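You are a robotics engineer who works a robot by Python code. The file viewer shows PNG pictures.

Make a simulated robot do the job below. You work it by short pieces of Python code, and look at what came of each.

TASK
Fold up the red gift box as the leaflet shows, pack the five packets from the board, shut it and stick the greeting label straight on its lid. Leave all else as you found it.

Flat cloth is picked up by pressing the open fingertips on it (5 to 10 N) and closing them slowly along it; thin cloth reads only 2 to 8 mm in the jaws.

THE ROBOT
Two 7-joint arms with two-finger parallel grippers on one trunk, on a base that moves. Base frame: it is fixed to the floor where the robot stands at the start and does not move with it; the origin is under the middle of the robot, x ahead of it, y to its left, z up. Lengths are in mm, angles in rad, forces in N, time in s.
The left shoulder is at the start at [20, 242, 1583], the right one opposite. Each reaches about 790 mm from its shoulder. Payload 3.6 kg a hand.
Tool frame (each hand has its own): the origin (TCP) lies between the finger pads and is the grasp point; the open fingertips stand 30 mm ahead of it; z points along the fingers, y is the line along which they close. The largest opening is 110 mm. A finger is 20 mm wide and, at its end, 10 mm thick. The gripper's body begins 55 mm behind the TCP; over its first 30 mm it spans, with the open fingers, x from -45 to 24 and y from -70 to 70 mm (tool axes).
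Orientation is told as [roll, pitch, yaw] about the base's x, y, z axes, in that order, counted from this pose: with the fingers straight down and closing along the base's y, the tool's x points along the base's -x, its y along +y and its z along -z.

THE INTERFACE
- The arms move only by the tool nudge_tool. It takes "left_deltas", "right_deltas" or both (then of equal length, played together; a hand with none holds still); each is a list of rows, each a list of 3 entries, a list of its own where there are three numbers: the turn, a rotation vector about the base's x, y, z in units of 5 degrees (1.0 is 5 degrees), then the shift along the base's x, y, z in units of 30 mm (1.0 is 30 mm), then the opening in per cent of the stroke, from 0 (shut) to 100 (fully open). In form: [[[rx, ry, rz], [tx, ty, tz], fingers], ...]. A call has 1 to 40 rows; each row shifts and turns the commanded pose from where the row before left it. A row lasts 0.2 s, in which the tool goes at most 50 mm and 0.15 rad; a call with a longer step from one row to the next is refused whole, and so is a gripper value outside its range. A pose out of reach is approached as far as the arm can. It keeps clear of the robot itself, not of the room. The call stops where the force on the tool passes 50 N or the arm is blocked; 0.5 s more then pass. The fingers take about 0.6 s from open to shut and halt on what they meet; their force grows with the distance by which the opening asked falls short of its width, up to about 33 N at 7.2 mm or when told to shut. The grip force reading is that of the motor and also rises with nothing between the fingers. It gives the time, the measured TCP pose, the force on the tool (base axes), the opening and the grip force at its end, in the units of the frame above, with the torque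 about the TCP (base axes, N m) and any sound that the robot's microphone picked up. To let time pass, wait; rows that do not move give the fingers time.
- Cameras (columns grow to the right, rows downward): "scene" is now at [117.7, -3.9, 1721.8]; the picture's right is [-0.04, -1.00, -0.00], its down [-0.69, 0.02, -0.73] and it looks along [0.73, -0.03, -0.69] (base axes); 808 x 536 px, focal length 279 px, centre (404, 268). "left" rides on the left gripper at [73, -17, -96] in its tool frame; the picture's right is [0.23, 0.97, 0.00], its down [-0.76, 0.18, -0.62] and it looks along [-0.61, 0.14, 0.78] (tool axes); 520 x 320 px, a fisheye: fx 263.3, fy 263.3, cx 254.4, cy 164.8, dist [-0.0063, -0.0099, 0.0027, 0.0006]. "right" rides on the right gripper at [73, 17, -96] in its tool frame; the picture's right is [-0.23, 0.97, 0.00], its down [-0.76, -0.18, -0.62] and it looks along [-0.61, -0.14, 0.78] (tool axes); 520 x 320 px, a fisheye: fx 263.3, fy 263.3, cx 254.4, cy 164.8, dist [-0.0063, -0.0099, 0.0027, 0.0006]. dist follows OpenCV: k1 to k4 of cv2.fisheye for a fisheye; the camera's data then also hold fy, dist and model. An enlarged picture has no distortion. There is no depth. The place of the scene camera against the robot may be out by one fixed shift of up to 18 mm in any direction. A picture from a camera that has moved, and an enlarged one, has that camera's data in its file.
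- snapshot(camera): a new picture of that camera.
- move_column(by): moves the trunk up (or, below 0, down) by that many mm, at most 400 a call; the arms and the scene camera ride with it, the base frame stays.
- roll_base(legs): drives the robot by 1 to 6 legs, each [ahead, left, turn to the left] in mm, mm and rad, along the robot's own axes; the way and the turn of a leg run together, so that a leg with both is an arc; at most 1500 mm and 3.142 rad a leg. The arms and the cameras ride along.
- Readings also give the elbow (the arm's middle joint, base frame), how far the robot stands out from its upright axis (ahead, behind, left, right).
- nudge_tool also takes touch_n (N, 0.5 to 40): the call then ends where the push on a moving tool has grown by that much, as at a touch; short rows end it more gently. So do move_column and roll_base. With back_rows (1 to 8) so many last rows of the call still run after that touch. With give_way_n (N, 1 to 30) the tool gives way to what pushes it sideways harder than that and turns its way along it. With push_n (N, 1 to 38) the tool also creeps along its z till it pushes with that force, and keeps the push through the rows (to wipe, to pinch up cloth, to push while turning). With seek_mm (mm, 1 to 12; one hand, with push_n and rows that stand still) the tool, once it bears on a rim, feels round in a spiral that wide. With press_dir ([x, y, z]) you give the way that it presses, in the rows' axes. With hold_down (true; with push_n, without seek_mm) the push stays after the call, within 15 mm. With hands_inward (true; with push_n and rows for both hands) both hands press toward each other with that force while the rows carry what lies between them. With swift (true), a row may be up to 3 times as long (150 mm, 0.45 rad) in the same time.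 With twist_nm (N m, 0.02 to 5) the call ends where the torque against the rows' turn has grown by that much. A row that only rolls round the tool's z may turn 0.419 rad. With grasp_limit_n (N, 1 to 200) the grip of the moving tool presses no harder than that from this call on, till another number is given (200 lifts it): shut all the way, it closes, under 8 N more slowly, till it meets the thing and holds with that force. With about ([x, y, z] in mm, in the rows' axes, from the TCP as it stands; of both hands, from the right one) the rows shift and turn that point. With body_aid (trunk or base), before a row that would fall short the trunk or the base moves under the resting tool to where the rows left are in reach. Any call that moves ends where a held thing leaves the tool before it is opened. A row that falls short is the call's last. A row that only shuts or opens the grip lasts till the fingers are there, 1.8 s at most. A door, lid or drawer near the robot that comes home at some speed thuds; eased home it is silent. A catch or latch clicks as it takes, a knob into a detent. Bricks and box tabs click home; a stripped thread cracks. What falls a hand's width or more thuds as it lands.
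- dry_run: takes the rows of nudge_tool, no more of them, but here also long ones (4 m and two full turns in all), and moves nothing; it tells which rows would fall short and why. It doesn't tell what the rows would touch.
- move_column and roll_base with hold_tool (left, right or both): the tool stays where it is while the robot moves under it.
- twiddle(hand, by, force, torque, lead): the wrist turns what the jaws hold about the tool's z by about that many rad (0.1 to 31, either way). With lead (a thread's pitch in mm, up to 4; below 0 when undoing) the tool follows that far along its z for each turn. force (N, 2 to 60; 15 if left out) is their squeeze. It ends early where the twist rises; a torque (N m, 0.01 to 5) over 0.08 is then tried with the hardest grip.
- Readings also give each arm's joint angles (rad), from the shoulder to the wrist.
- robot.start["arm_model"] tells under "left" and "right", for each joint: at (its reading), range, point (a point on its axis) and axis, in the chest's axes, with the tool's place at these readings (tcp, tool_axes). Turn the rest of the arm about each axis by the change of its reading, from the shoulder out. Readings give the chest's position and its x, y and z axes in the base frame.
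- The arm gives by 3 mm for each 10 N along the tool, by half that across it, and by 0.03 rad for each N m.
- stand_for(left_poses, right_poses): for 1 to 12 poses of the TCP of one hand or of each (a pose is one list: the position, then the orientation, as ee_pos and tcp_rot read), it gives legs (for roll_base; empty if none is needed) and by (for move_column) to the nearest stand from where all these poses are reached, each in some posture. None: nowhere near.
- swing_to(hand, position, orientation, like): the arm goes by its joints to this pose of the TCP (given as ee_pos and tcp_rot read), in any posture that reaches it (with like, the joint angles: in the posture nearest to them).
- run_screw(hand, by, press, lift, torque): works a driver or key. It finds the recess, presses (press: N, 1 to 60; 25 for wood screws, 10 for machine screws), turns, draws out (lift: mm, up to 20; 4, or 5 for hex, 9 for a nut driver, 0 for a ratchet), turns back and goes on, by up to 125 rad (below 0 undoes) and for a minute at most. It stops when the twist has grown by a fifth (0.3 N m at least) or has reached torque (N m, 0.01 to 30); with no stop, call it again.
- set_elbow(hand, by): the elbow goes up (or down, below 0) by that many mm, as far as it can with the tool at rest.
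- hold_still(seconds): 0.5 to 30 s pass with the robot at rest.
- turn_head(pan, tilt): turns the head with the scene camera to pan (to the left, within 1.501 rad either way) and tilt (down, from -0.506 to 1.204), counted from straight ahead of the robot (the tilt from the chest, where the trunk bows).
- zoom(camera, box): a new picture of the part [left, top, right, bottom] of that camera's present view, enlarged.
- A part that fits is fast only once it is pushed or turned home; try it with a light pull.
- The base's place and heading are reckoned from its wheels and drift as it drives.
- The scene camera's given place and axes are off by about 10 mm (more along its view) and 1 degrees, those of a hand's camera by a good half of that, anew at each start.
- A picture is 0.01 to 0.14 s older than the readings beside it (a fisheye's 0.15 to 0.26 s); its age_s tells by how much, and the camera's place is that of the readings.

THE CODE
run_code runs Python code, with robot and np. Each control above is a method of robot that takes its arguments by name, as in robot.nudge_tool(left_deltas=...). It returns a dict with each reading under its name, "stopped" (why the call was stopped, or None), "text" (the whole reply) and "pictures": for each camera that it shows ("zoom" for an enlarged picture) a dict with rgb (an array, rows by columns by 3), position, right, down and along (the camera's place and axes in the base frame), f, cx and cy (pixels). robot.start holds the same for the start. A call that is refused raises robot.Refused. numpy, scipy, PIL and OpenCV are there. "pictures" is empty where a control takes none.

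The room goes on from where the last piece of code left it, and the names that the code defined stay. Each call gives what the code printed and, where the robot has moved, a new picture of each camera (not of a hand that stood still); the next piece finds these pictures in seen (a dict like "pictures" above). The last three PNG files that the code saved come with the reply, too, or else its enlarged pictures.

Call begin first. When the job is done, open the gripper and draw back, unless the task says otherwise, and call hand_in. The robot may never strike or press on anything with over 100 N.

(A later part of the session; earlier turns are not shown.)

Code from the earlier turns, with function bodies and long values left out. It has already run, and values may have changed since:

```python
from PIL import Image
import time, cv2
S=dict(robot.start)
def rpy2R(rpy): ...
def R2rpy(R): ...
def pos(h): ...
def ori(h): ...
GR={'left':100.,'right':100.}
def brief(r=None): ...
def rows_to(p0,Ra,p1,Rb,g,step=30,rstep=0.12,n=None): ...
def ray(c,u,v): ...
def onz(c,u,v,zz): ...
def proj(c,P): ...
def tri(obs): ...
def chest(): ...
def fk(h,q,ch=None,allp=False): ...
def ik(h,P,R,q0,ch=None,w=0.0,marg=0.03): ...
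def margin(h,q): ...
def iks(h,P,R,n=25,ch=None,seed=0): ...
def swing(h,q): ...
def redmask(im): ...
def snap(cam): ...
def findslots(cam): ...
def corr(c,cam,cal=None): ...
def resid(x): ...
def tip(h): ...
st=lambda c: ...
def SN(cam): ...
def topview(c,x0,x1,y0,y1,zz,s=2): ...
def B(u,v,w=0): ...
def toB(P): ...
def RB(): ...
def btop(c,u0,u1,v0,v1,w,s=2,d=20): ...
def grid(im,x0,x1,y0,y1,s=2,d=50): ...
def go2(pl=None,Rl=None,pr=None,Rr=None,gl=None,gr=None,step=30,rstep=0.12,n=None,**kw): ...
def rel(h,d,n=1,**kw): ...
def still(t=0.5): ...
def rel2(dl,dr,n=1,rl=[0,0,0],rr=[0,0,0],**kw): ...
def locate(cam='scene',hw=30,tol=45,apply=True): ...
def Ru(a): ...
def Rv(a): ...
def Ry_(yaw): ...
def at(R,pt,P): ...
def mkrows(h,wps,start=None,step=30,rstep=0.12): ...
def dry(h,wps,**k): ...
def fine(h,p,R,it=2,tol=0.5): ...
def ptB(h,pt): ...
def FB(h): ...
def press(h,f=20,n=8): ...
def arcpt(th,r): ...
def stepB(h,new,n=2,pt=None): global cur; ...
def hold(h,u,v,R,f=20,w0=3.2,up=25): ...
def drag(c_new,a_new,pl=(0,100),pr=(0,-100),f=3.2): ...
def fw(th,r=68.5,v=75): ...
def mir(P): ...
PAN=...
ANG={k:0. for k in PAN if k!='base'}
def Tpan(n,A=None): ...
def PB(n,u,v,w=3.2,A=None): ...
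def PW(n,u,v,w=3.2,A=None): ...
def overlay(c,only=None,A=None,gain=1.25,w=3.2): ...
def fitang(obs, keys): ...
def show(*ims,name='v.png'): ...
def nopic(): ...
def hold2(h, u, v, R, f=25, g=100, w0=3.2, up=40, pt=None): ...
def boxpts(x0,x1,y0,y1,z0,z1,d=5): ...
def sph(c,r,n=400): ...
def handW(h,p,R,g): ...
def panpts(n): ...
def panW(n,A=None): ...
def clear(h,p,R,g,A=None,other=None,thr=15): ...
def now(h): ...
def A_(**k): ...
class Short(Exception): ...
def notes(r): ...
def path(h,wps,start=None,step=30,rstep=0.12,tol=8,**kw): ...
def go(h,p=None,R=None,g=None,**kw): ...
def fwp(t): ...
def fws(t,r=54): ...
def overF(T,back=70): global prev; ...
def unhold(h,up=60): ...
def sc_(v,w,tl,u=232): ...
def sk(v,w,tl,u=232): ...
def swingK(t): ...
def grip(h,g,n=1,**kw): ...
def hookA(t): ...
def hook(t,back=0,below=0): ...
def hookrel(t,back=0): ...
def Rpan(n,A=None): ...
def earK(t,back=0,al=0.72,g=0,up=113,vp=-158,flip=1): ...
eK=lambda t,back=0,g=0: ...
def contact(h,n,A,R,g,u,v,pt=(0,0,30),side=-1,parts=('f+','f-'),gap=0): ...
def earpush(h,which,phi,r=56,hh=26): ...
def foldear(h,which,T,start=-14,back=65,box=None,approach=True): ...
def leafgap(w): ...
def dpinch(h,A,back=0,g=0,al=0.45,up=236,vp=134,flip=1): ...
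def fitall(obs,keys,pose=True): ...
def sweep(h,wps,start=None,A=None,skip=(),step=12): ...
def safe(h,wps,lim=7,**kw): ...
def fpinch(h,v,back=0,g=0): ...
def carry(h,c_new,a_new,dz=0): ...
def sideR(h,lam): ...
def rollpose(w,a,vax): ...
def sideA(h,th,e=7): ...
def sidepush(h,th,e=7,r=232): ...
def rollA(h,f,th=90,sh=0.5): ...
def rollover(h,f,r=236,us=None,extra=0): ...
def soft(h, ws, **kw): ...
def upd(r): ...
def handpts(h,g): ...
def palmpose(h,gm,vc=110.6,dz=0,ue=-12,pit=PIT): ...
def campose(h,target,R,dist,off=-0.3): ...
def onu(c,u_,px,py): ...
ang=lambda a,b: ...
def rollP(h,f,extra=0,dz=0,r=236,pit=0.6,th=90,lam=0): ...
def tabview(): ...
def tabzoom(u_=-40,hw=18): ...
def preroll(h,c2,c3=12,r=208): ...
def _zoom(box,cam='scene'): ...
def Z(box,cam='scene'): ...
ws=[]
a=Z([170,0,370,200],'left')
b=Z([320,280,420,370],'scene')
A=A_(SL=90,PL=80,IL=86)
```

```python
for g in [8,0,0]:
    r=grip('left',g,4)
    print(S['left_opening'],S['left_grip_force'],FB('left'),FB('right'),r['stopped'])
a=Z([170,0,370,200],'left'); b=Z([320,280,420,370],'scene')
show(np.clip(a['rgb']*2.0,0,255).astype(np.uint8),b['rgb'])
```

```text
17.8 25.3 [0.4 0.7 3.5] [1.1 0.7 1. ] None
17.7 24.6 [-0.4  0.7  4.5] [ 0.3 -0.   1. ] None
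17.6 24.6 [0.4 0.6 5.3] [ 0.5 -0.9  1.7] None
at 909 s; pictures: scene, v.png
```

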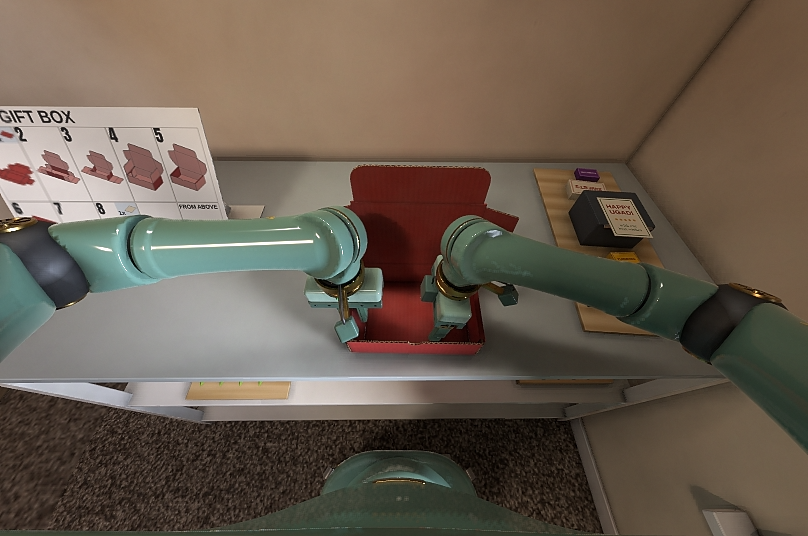

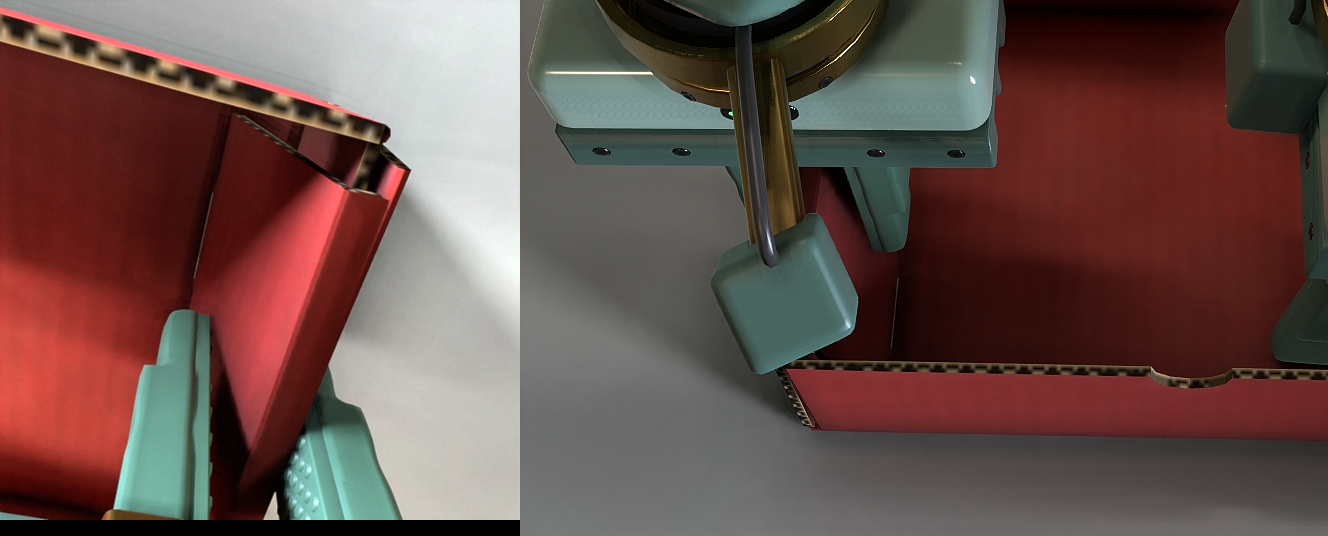

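```python
for g in [0,0]:
    r=grip('left',g,5,grasp_limit_n=200)
    print(S['left_opening'],S['left_grip_force'],FB('left'),FB('right'),r['stopped'])
a=Z([170,0,370,200],'left'); b=Z([320,280,420,370],'scene')
show(np.clip(a['rgb']*2.0,0,255).astype(np.uint8),b['rgb'])
```

```text
17.5 24.6 [-0.2  1.1  4.7] [1.  0.5 2.2] None
17.4 23.5 [0.  0.9 5.9] [0.8 0.2 0.7] None
at 912 s; pictures: scene, v.png
```

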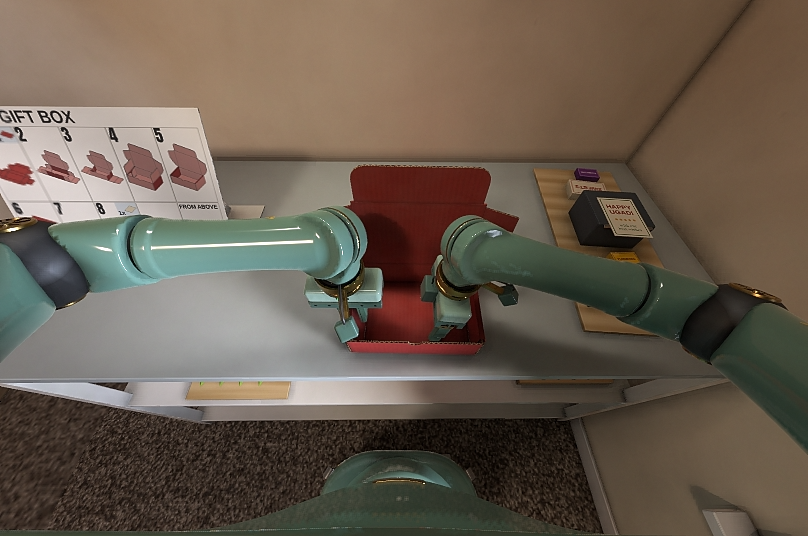

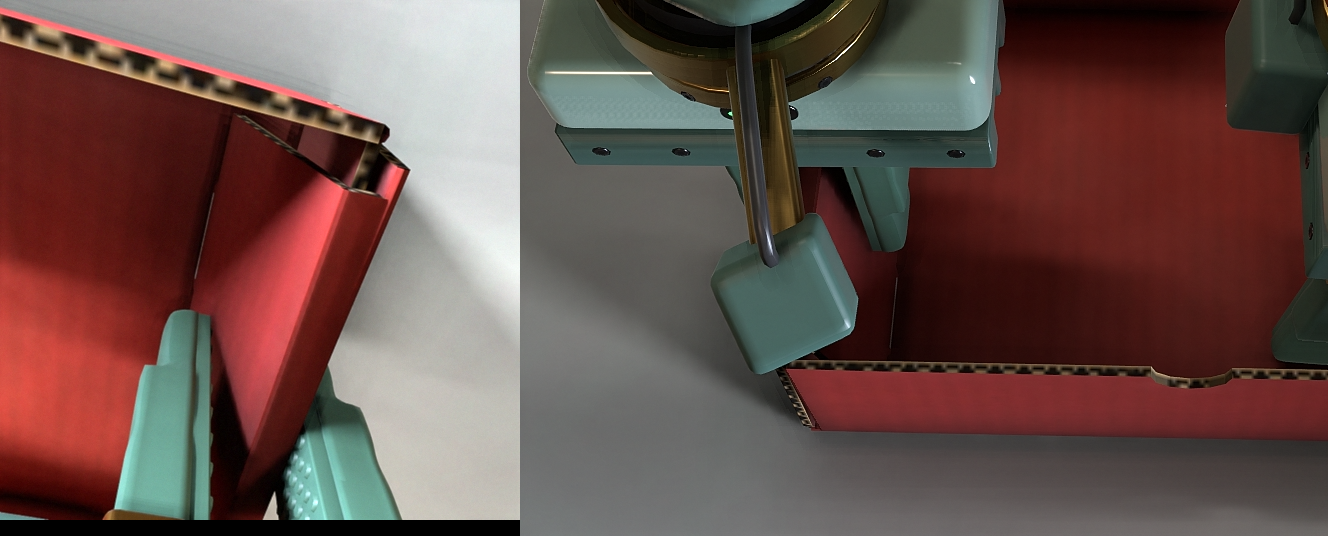

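```python
R0=sideR('left',0)
print(np.round(R2rpy(ori('left')),3))
p=toB(pos('left')); 
vo=p[1]+S['left_opening']/2   # outer pad
print('outer pad',vo)
g=26
soft('left',[(B(-12,vo+0.5-g/2,p[2]),R0,g/1.1),(B(-6,vo+0.5-g/2,48),R0,g/1.1),(B(-3,vo+0.5-g/2,39),R0,g/1.1)])
a=Z([170,0,370,200],'left'); b=Z([320,280,420,370],'scene')
show(np.clip(a['rgb']*2.0,0,255).astype(np.uint8),b['rgb'])
```

```text
[-0.029 -0.008  0.032]
outer pad 117.61416920949051
[ 0.8 -1.6 -1.7] 26.0 25.9 1.3 [-1.4  0.7  0.7]
[ 0.2 -0.7  0.8] 26.0 25.8 0.5 [-1.4 -1.7  0.3]
[-0.3 -0.3  1.3] 26.0 26.5 2.1 [-1.3 -2.9  5. ]
at 916 s; pictures: scene, left, v.png
```

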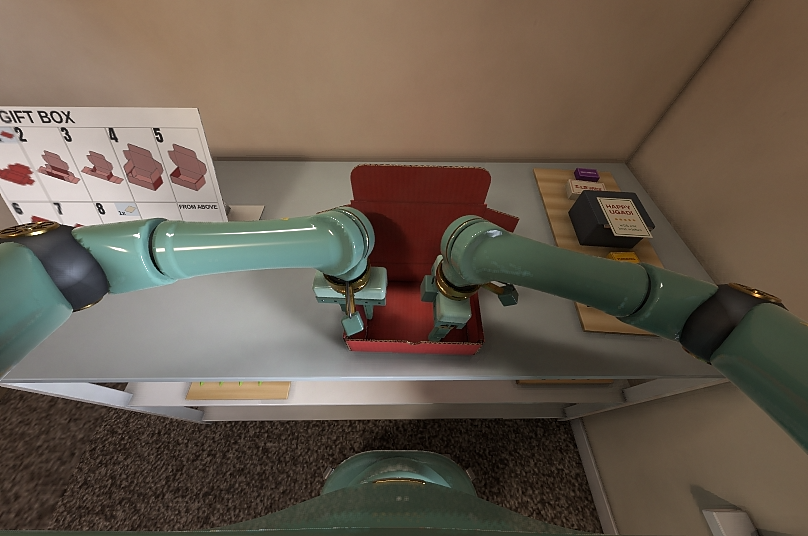

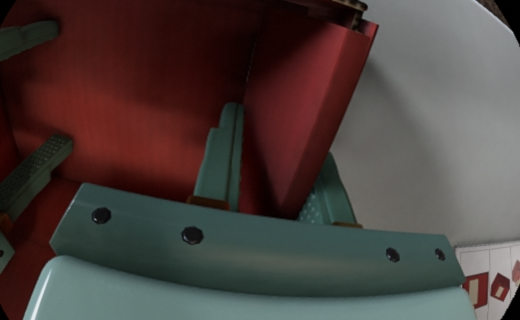

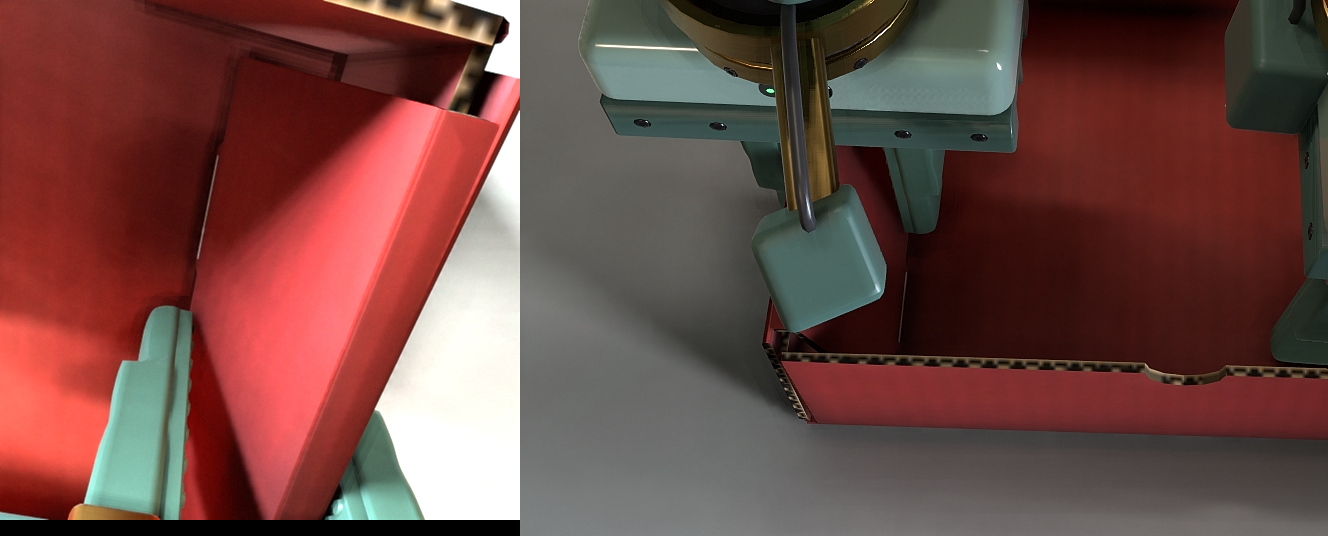

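```python
p=pos('left'); vv=B(0,1,0)-B(0,0,0)
soft('left',[(p+vv*3+[0,0,0.5],R0,18/1.1)])
soft('left',[(p+vv*6+[0,0,1.5],R0,0)])
r=grip('left',0,4); print(S['left_opening'],S['left_grip_force'],FB('left'),FB('right'),r['stopped'])
a=Z([170,0,400,230],'left'); b=Z([320,280,420,370],'scene')
show(np.clip(a['rgb']*2.0,0,255).astype(np.uint8),b['rgb'])
```

```text
[-0.2 -0.2  0.8] 18.0 20.2 7.7 [-1.1 -3.5  5.9]
[0.9 1.1 0. ] 0.0 8.7 28.7 [1.1 0.2 6.4]
8.7 28.8 [ 1.  -0.5  7.2] [-0.  -1.4  1.5] None
at 919 s; pictures: scene, left, v.png
```

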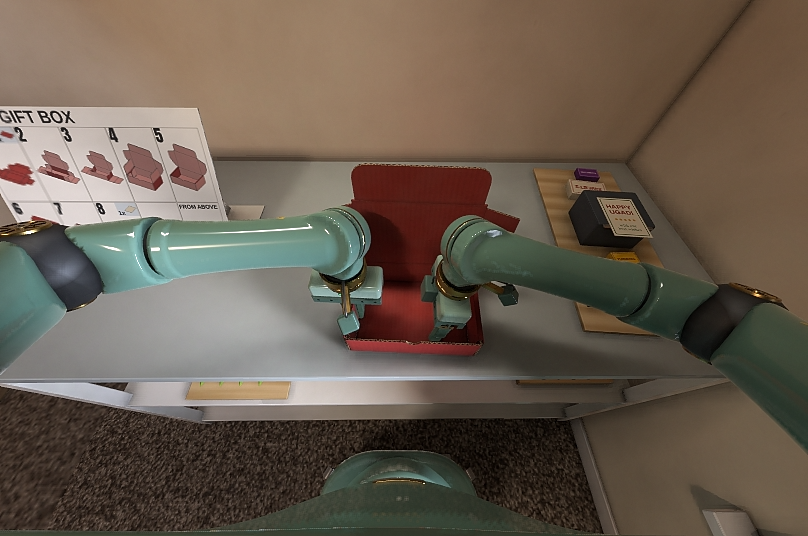

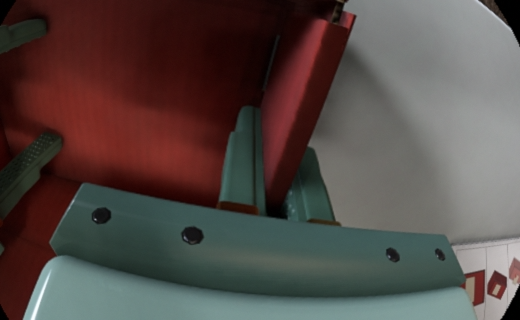

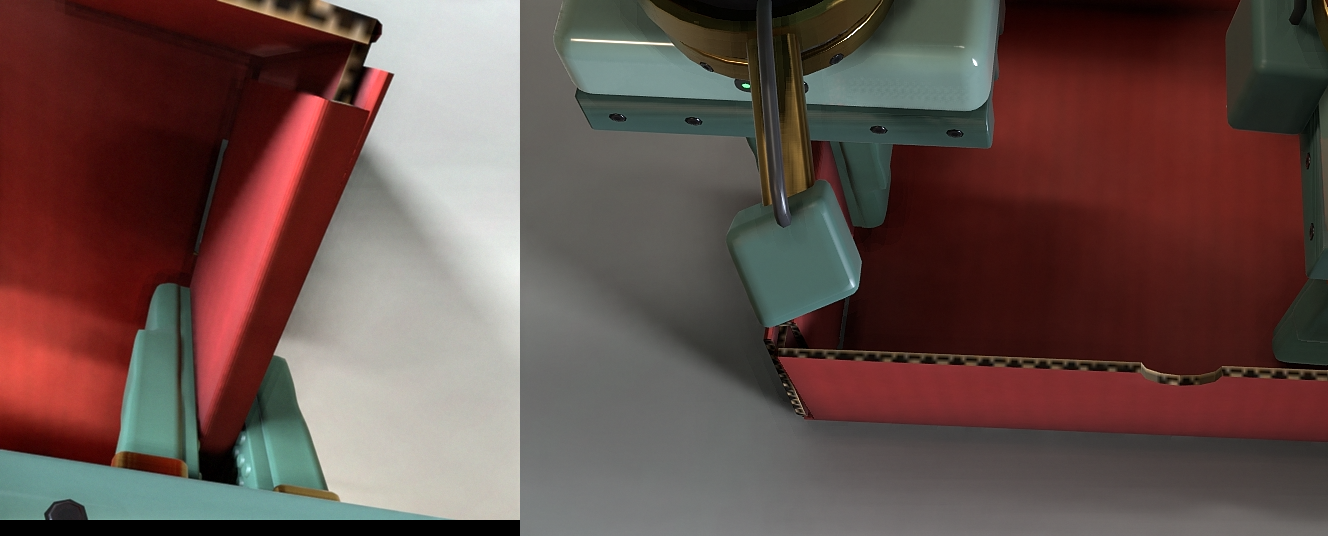

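```python
ims=[]
for g in [12,18]:
    r=grip('left',g/1.1,5); print(S['left_opening'],S['left_grip_force'],FB('left'),r['stopped'])
    a=Z([230,10,330,130],'left'); ims.append(np.clip(a['rgb']*2.4,0,255).astype(np.uint8))
b=Z([335,310,385,360],'scene')
show(*ims,np.clip(b['rgb']*1.5,0,255).astype(np.uint8))
```

```text
11.6 0.1 [0.4 0.7 0.6] None
17.7 0.0 [-0.2  0.2  0. ] None
at 922 s; pictures: scene, left, v.png
```

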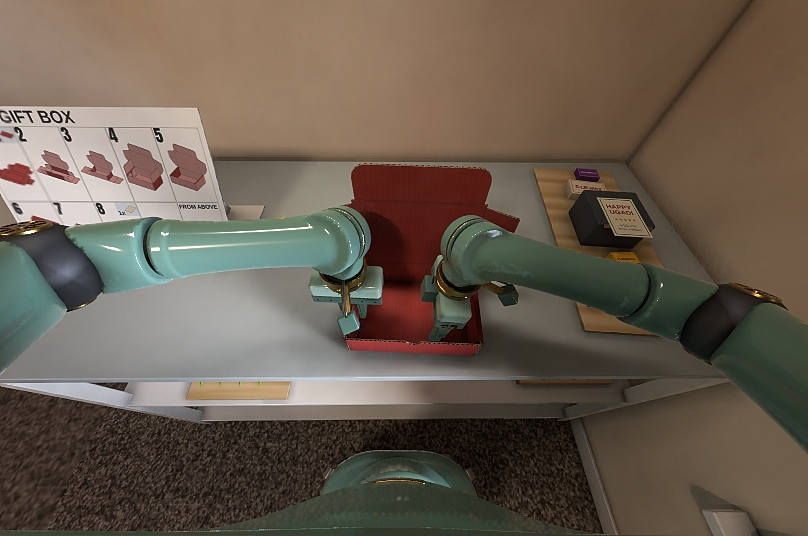

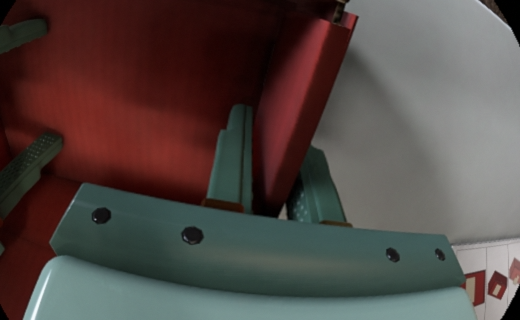

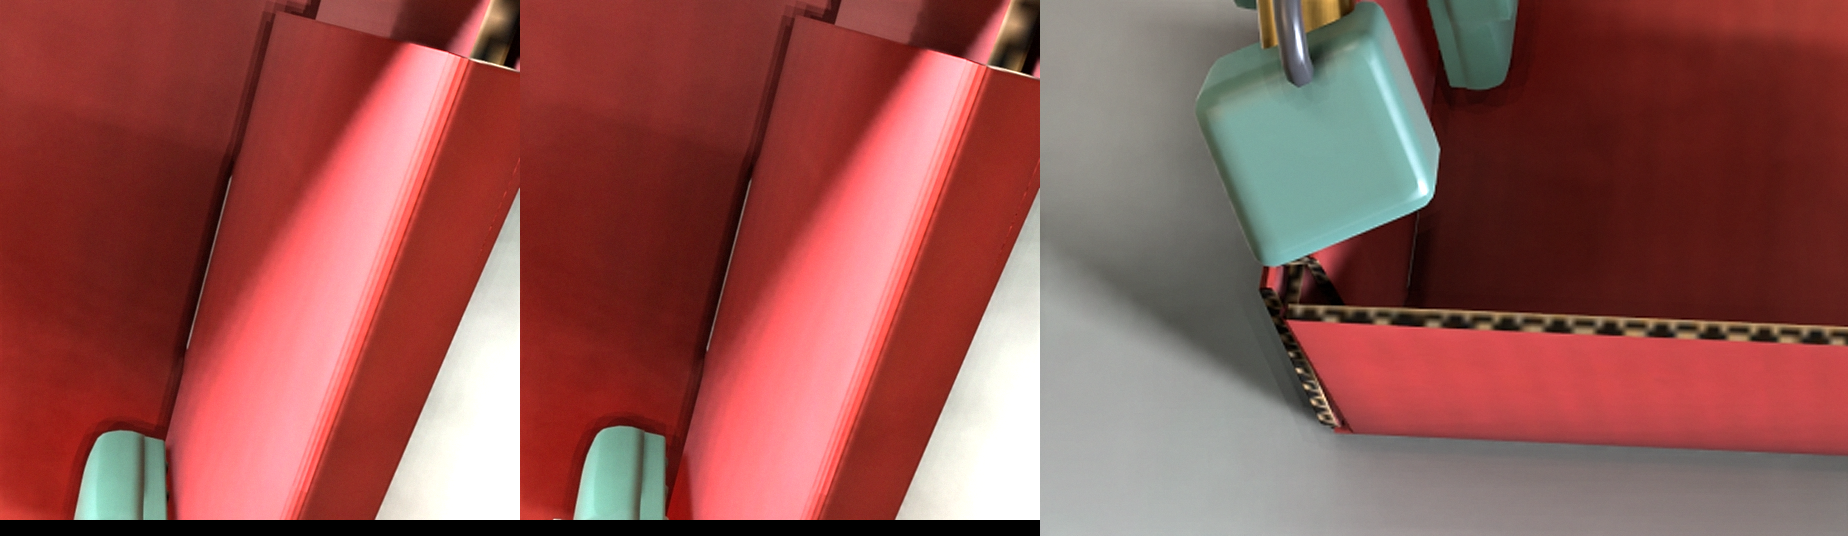

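```python
grip('left',30,2)
go('left',pos('left')+[0,0,85],step=15)
ANG.update(SL=88,PL=70,IL=110)
a=SN('left'); b=Z([320,260,500,380],'scene')
show(overlay(a,['SL','PL','IL','F','K'],None,1.6),overlay(b,['SL','PL','F','K','SR','PR'],None,1.4))
```

```text
at 924 s; pictures: scene, left, v.png
```

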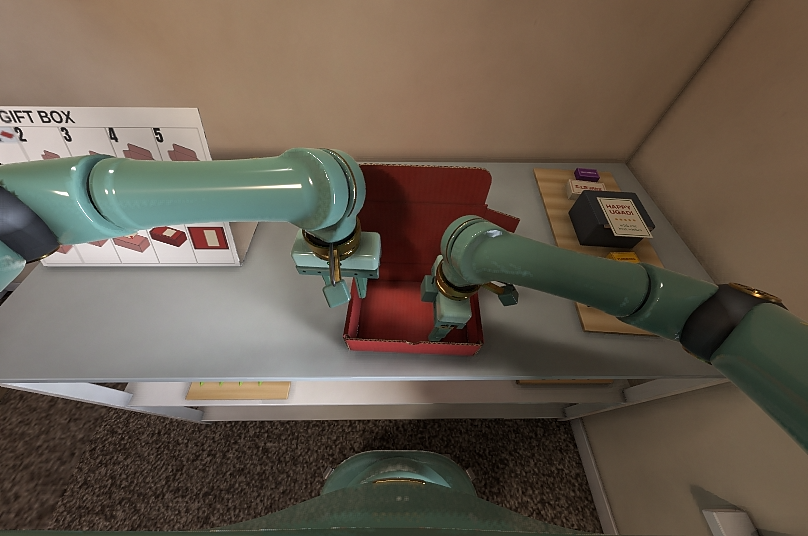

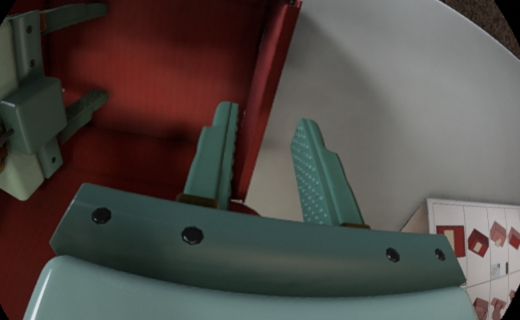

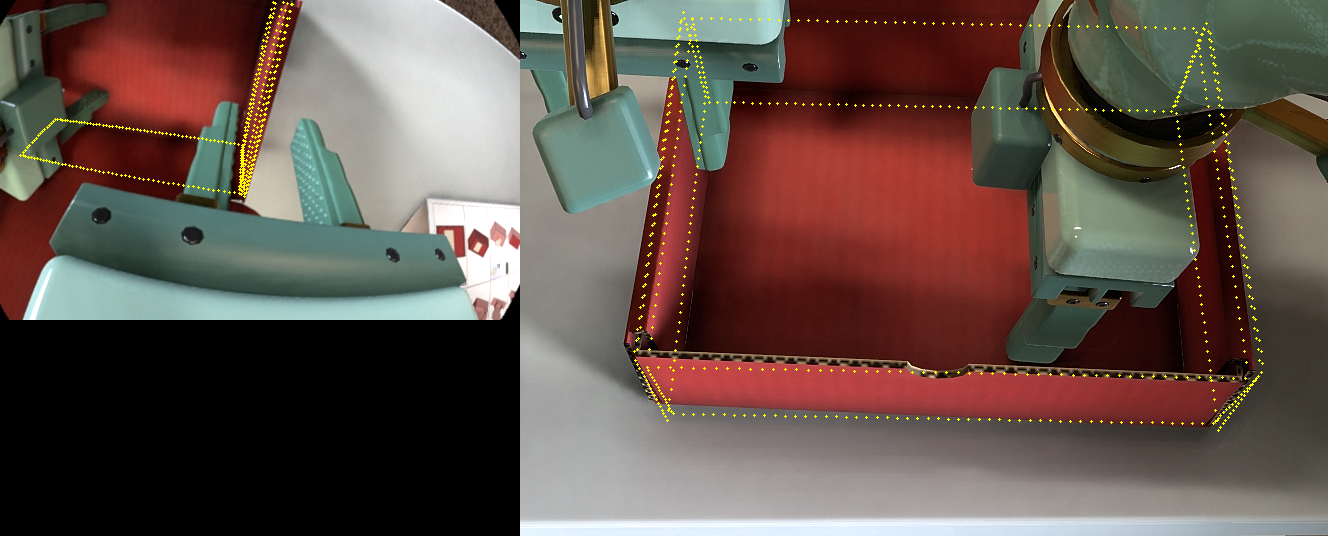

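```python
print(PAN['F'],PAN['K'],PAN['SR'],PAN['PR'],PAN['lid'],PAN['tuck'],PAN['DL'],PAN['DR'],PAN['base'])
c1=Z([335,315,385,360],'scene'); c2=Z([445,320,495,365],'scene')
show(np.clip(c1['rgb']*1.5,0,255).astype(np.uint8),np.clip(c2['rgb']*1.8,0,255).astype(np.uint8)); print(c1['rgb'].shape)
```

```text
('base', ((-76, 0), (0, 1)), [(-76, 110), (-143.5, 110), (-143.5, -110), (-76, -110)]) ('base', ((76, 0), (0, -1)), [(76, 110), (144.5, 110), (144.5, -110), (76, -110)]) ('base', ((0, -113.5), (-1, 0)), [(-77, -113.5), (-77, -181.7), (77.5, -181.7), (77.5, -113.5)]) ('SR', ((0, -181.7), (-1, 0)), [(-73, -181.7), (-73, -187.8), (73.5, -187.8), (73.5, -181.7)]) ('K', ((146, 0), (0, -1)), [(146, 102.3), (295, 102.3), (295, -102.3), (146, -102.3)]) ('lid', ((295, 0), (0, -1)), [(295, 97), (340, 97), (352, 92), (357, 80), (357, -80), (352, -92), (340, -97), (295, -97)]) ('lid', ((0, 102.3), (1, 0)), [(148, 102.3), (152, 116), (164, 132), (185, 148), (209, 160.2), (267.4, 160.2), (288, 102.3)]) ('lid', ((0, -102.3), (-1, 0)), [(148, -102.3), (152, -116), (164, -132), (185, -148), (209, -160.2), (267.4, -160.2), (288, -102.3)]) (None, None, [(-76, 113.5), (76, 113.5), (76, -113.5), (-76, -113.5)])
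(536, 808, 3)
at 924 s; pictures: v.png
```

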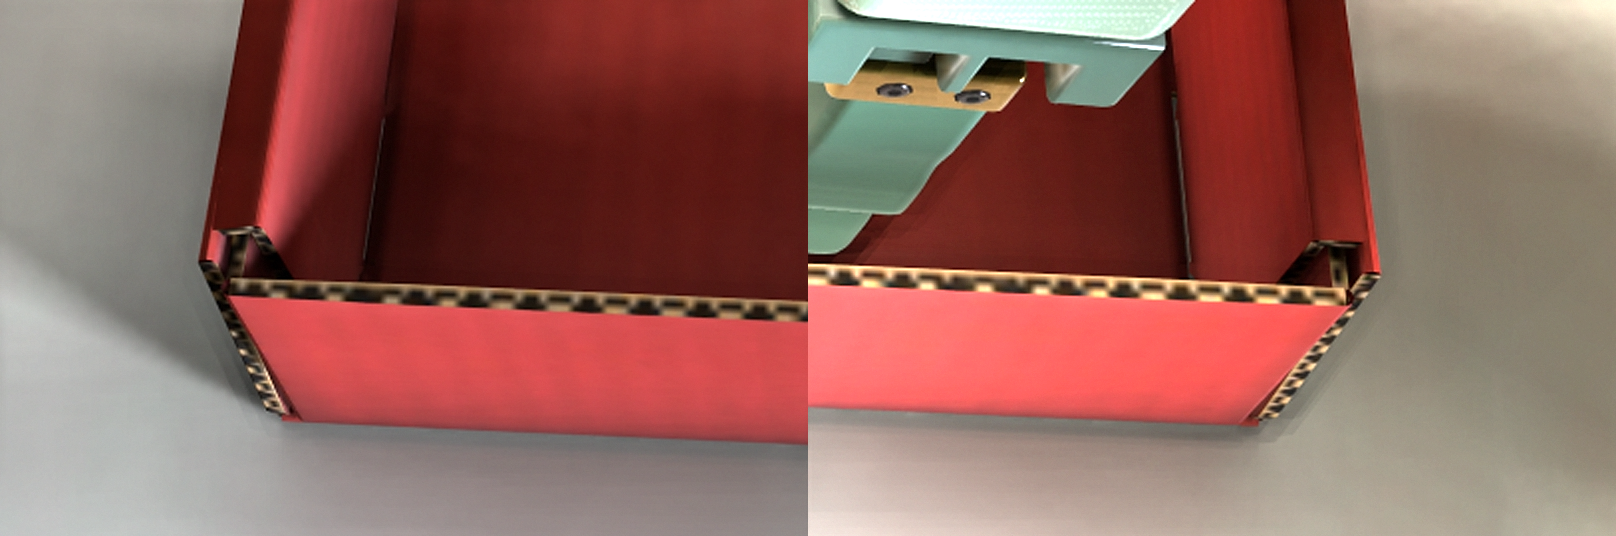

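```python
obs=[(c1,'F',(-143.5,110,0),(230,295)),(c2,'F',(-143.5,-110,0),(539,304)),(c1,'base',(-76,113.5,0),(283,420)),(c2,'base',(-76,-113.5,0),(452,427)),
(c1,'SL',(-77,181.7,0),(198,262)),(c2,'SR',(-77,-181.7,0),(573,273))]
fitall(obs,['F','SL','SR'])
a=Z([200,0,330,220],'left')
show(overlay(c1,['SL','PL','F','base'],None,1.4,w=0),overlay(c2,['SR','PR','F','base'],None,1.4,w=0),overlay(a,['SL','PL'],None,1.8,w=0))
```

```text
box [579.6 -27.8] 0.0049 {'F': 87.0, 'SL': 90.2, 'SR': 90.6} [0.1 0.5 0.3 0.3 0.1 0.1]
at 924 s; pictures: none, as the robot has not moved
```

```python
R0=sideR('left',0)
go('left',at(R0,[0,0,30],B(0,103,86)),R0,g=0)
go('left',at(R0,[0,0,30],B(0,103,76)),R0,step=5)
for k in range(8):
    r=rel('left',[0,0,-1.5],2); notes(r); F=FB('left')
    print(ptB('left',[0,0,30]),F)
    if 'click' in r['text'].lower() or F[2]>22: break
```

```text
[ -0.6 100.5  75.1] [ 0.2  0.6 -0.4]
[ -0.9 101.2  73.7] [-0.1  0.6  1.5]
[ -0.8 101.3  73.4] [0.9 0.3 3.9]
[ -1.3 102.   72.8] [0.9 1.8 5.7]
[ -1.2 101.9  72.3] [-1.5  1.6  8.9]
[1.000e-01 1.011e+02 7.150e+01] [-3.4  1.3 13.4]
[1.000e-01 1.011e+02 7.120e+01] [-3.4  3.1 16.6]
[ -1.7 101.9  71.2] [-2.9  2.  17.9]
at 931 s; pictures: scene, left
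```

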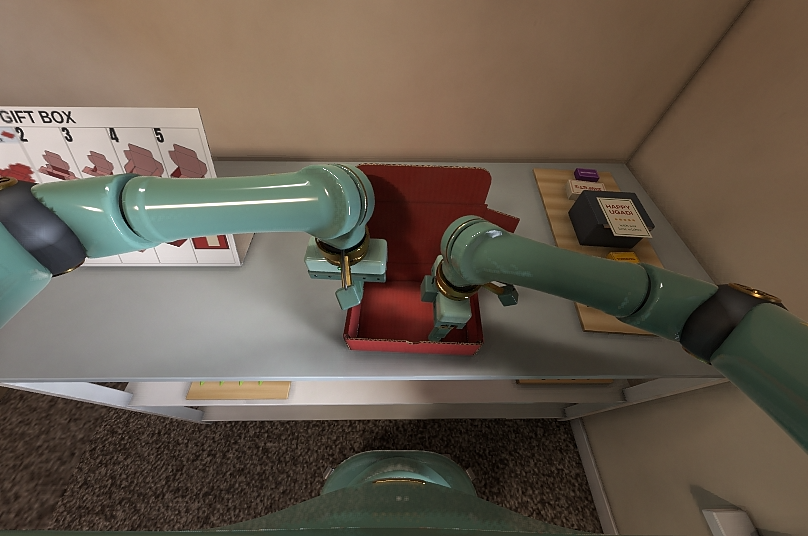

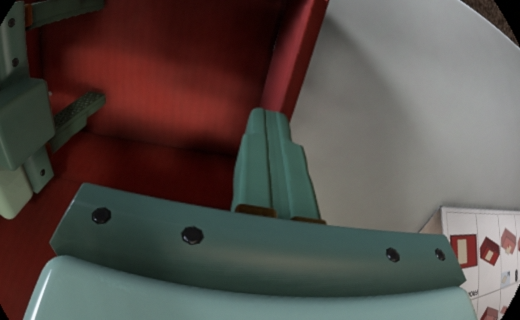

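```python
ims=[Z([335,315,385,360],'scene')['rgb']]
for k in range(5):
    r=rel('left',[0,0,-1.2],2); notes(r); F=FB('left')
    print(ptB('left',[0,0,30]),F)
    if 'click' in r['text'].lower() or F[2]>27: break
ims.append(Z([335,315,385,360],'scene')['rgb'])
show(*[np.clip(i*1.8,0,255).astype(np.uint8) for i in ims])
```

```text
[ -1.7 101.9  70.9] [-2.7  1.7 20.4]
[ -0.2 100.8  70.3] [-2.5  2.3 22.8]
[ -0.2 100.8  70.1] [-3.2  3.1 25.4]
[ -0.2 100.9  69.8] [-1.5  0.  27.3]
at 934 s; pictures: scene, v.png
```

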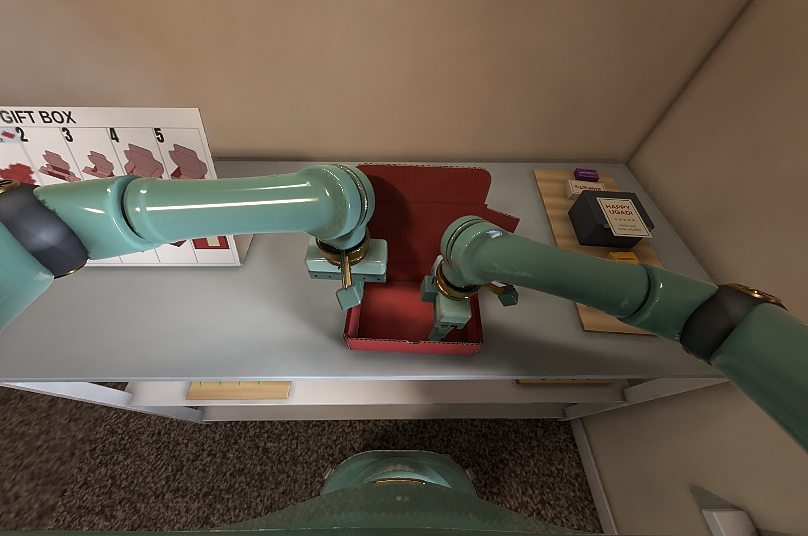

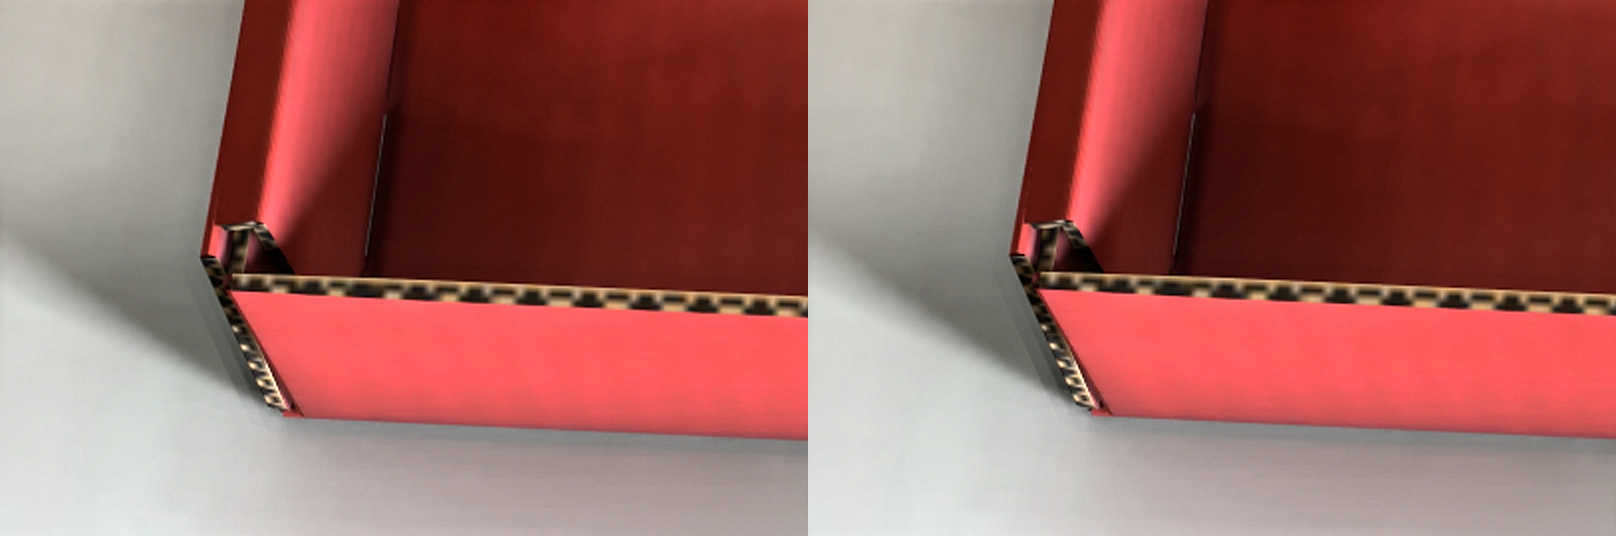

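```python
go('left',at(R0,[0,0,30],B(0,103,90)),R0,g=0,step=10,tol=15)
go('left',at(R0,[0,0,30],B(0,110,90)),R0,g=28)
go('left',B(0,110.8,47),R0,g=28,step=12)
print(toB(pos('left')),FB('left'))
soft('left',[(B(0,110.8,47),R0,14),(B(0,110.8,47),R0,0)])
ims=[Z([335,315,385,360],'scene')['rgb']]
for k in range(8):
    r=rel('left',[0,0,-1.5],2); notes(r); F=FB('left')
    print(toB(pos('left')).round(1),F,S['left_opening'])
    if 'click' in r['text'].lower() or F[2]>33: break
ims.append(Z([335,315,385,360],'scene')['rgb']); ims.append(Z([230,10,330,130],'left')['rgb'])
show(*[np.clip(i*1.8,0,255).astype(np.uint8) for i in ims])
```

```text
[ -0.17161979 110.90931138  46.9       ] [-0.7 -0.2 -0.6]
[ 0.7 -0.4  0. ] 15.4 15.0 0.0 [0.5 0.1 0. ]
[ 0.8 -1.3 -0.3] 0.0 9.0 32.7 [-0.5 -1.6 -0.1]
[  0.8 109.6  46.7] [ 1.3 -0.7  4.5] 9.0
[  0.8 109.5  46.7] [0.8 1.8 9.3] 9.0
[  0.8 109.4  46.7] [-2.1  3.7 13.3] 9.0
[  0.8 109.4  46.7] [-2.3  2.  16.7] 9.0
[  0.8 109.3  46.7] [-0.3  2.6 21.2] 9.0
[  0.8 109.3  46.7] [-0.9  4.5 23.1] 9.0
[  0.8 109.3  46.7] [-1.2  4.4 28.1] 9.0
[  0.9 109.3  46.6] [-1.5  5.5 34.1] 9.0
at 943 s; pictures: scene, left
```

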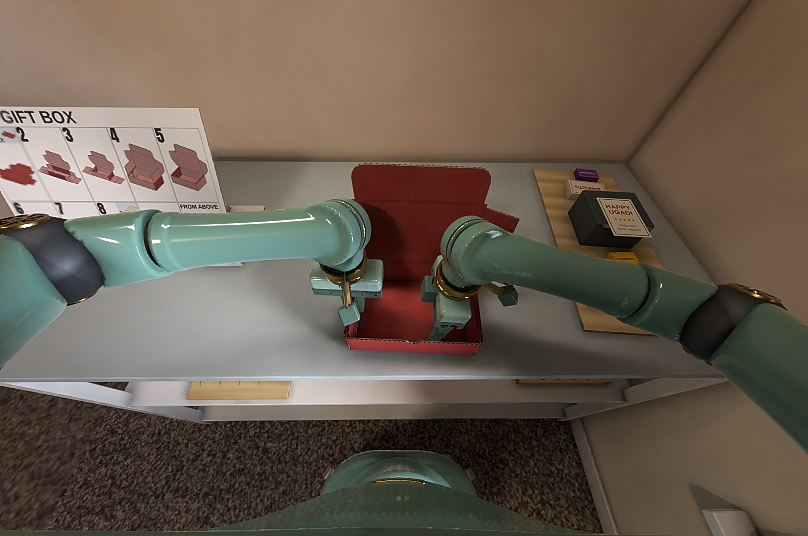

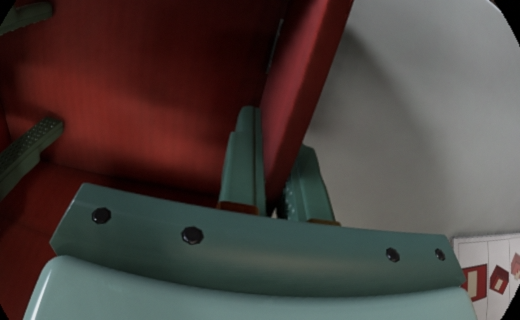

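```python
def show(*ims,name='v.png'):
    H=max(i.shape[0] for i in ims)
    im=np.hstack([np.pad(i,((0,H-i.shape[0]),(0,0),(0,0))) for i in ims])
    if im.shape[1]>1900: s=1900/im.shape[1]; im=cv2.resize(im,None,fx=s,fy=s,interpolation=cv2.INTER_AREA)
    Image.fromarray(im).save(name)
def br(c,g=1.8): return np.clip((c['rgb'] if isinstance(c,dict) else c)*float(g),0,255).astype(np.uint8)
rel('left',[0,0,11.5],4); print(FB('left'))
grip('left',14,3); print(S['left_opening'],FB('left'))
go('left',B(0,109.8,52),R0,step=5)
r=grip('left',0,6,grasp_limit_n=12); print(S['left_opening'],S['left_grip_force'],FB('left'))
ims=[Z([335,315,385,360],'scene')['rgb']]
for k in range(12):
    r=rel('left',[0,0,-1.5],2); notes(r); F=FB('left')
    print(toB(pos('left')).round(1),F,S['left_opening'],S['left_grip_force'])
    if 'click' in r['text'].lower() or F[2]>36 or toB(pos('left'))[2]<44: break
ims.append(Z([335,315,385,360],'scene')['rgb']); ims.append(Z([230,10,330,130],'left')['rgb'])
show(*[br(i) for i in ims])
```

```text
[ 1.5 -0.6  2.4]
15.8 [0.1 0.3 0.9]
8.8 17.7 [-0.5  0.8  0.5]
[-1.000e-01  1.102e+02  5.230e+01] [-1.7  0.6  3.4] 8.8 17.7
[-1.000e-01  1.102e+02  5.230e+01] [-2.6  1.3 10.1] 8.8 17.6
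[-1.000e-01  1.102e+02  5.230e+01] [-2.8  2.8 11. ] 8.8 17.9
[-1.000e-01  1.101e+02  5.220e+01] [-0.4  2.  16.9] 8.8 18.1
[-1.000e-01  1.101e+02  5.210e+01] [-3.4  3.7 20.2] 8.9 18.4
SOUND click, click
   >> heard: click, click
[  0.6 110.5  50.7] [-0.9  3.1 22.6] 9.0 18.6
at 951 s; pictures: scene, left, v.png
```

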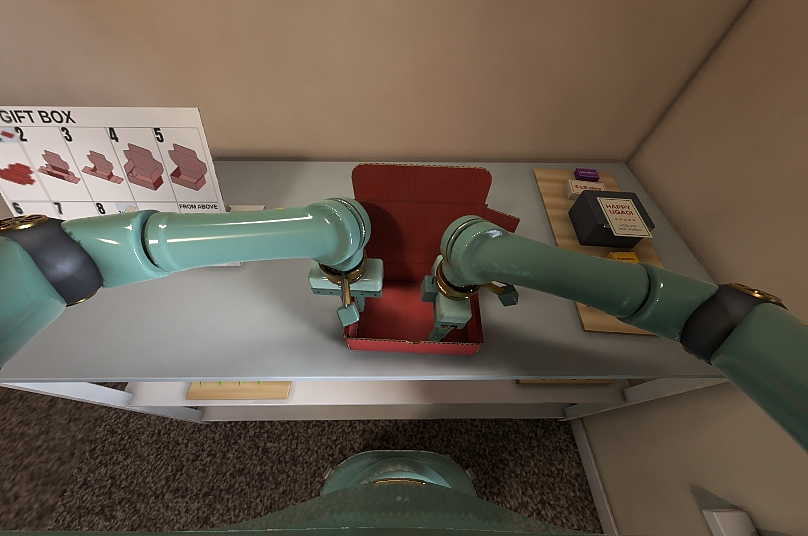

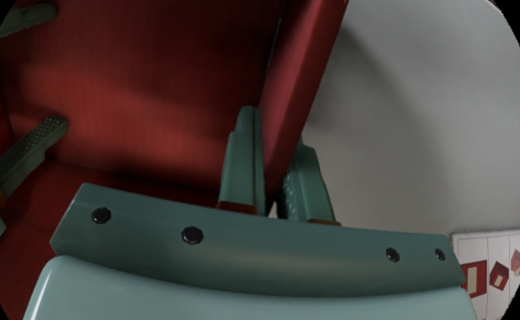

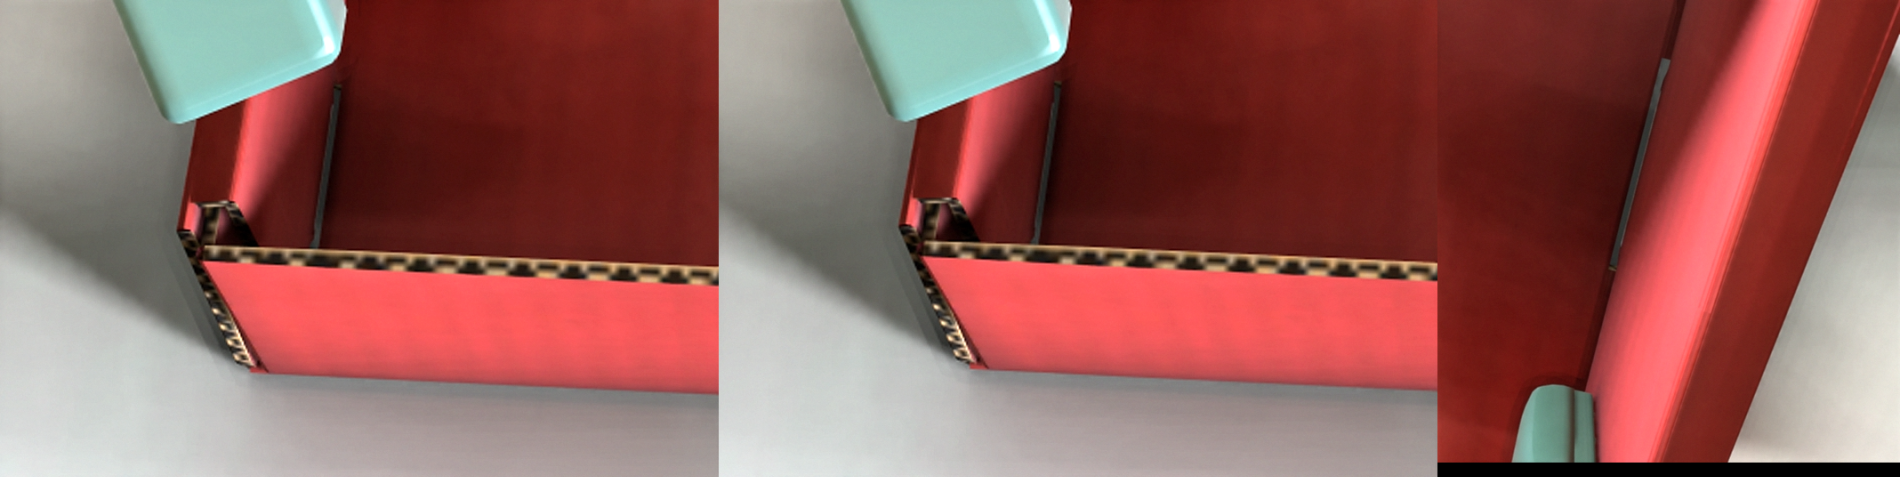

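```python
r=rel('left',[0,0,-1.5],2); notes(r); print(toB(pos('left')).round(1),FB('left'))
rel('left',[0,0,7],3); print(FB('left'))
grip('left',28,3,grasp_limit_n=200)
go('left',pos('left')+[0,0,100],step=15,tol=12)
ANG.update(SL=90,PL=85,IL=95,eFL=90,eKL=90)
go('right',pos('right')+[0,0,110],step=15,tol=15)
print(pos('left'),pos('right'))
go('left',pos('left')+[-60,110,40],step=20)
c1=Z([335,315,385,360],'scene'); c2=Z([445,320,495,365],'scene')
show(br(c1,1.5),br(c2,1.8))
```

```text
[  0.7 110.4  50.4] [-2.2  4.2 25.4]
[1.4 1.9 7.4]
[578.5  81.9 927.2] [572.  -71.5 924. ]
at 959 s; pictures: scene, right, left, v.png
```

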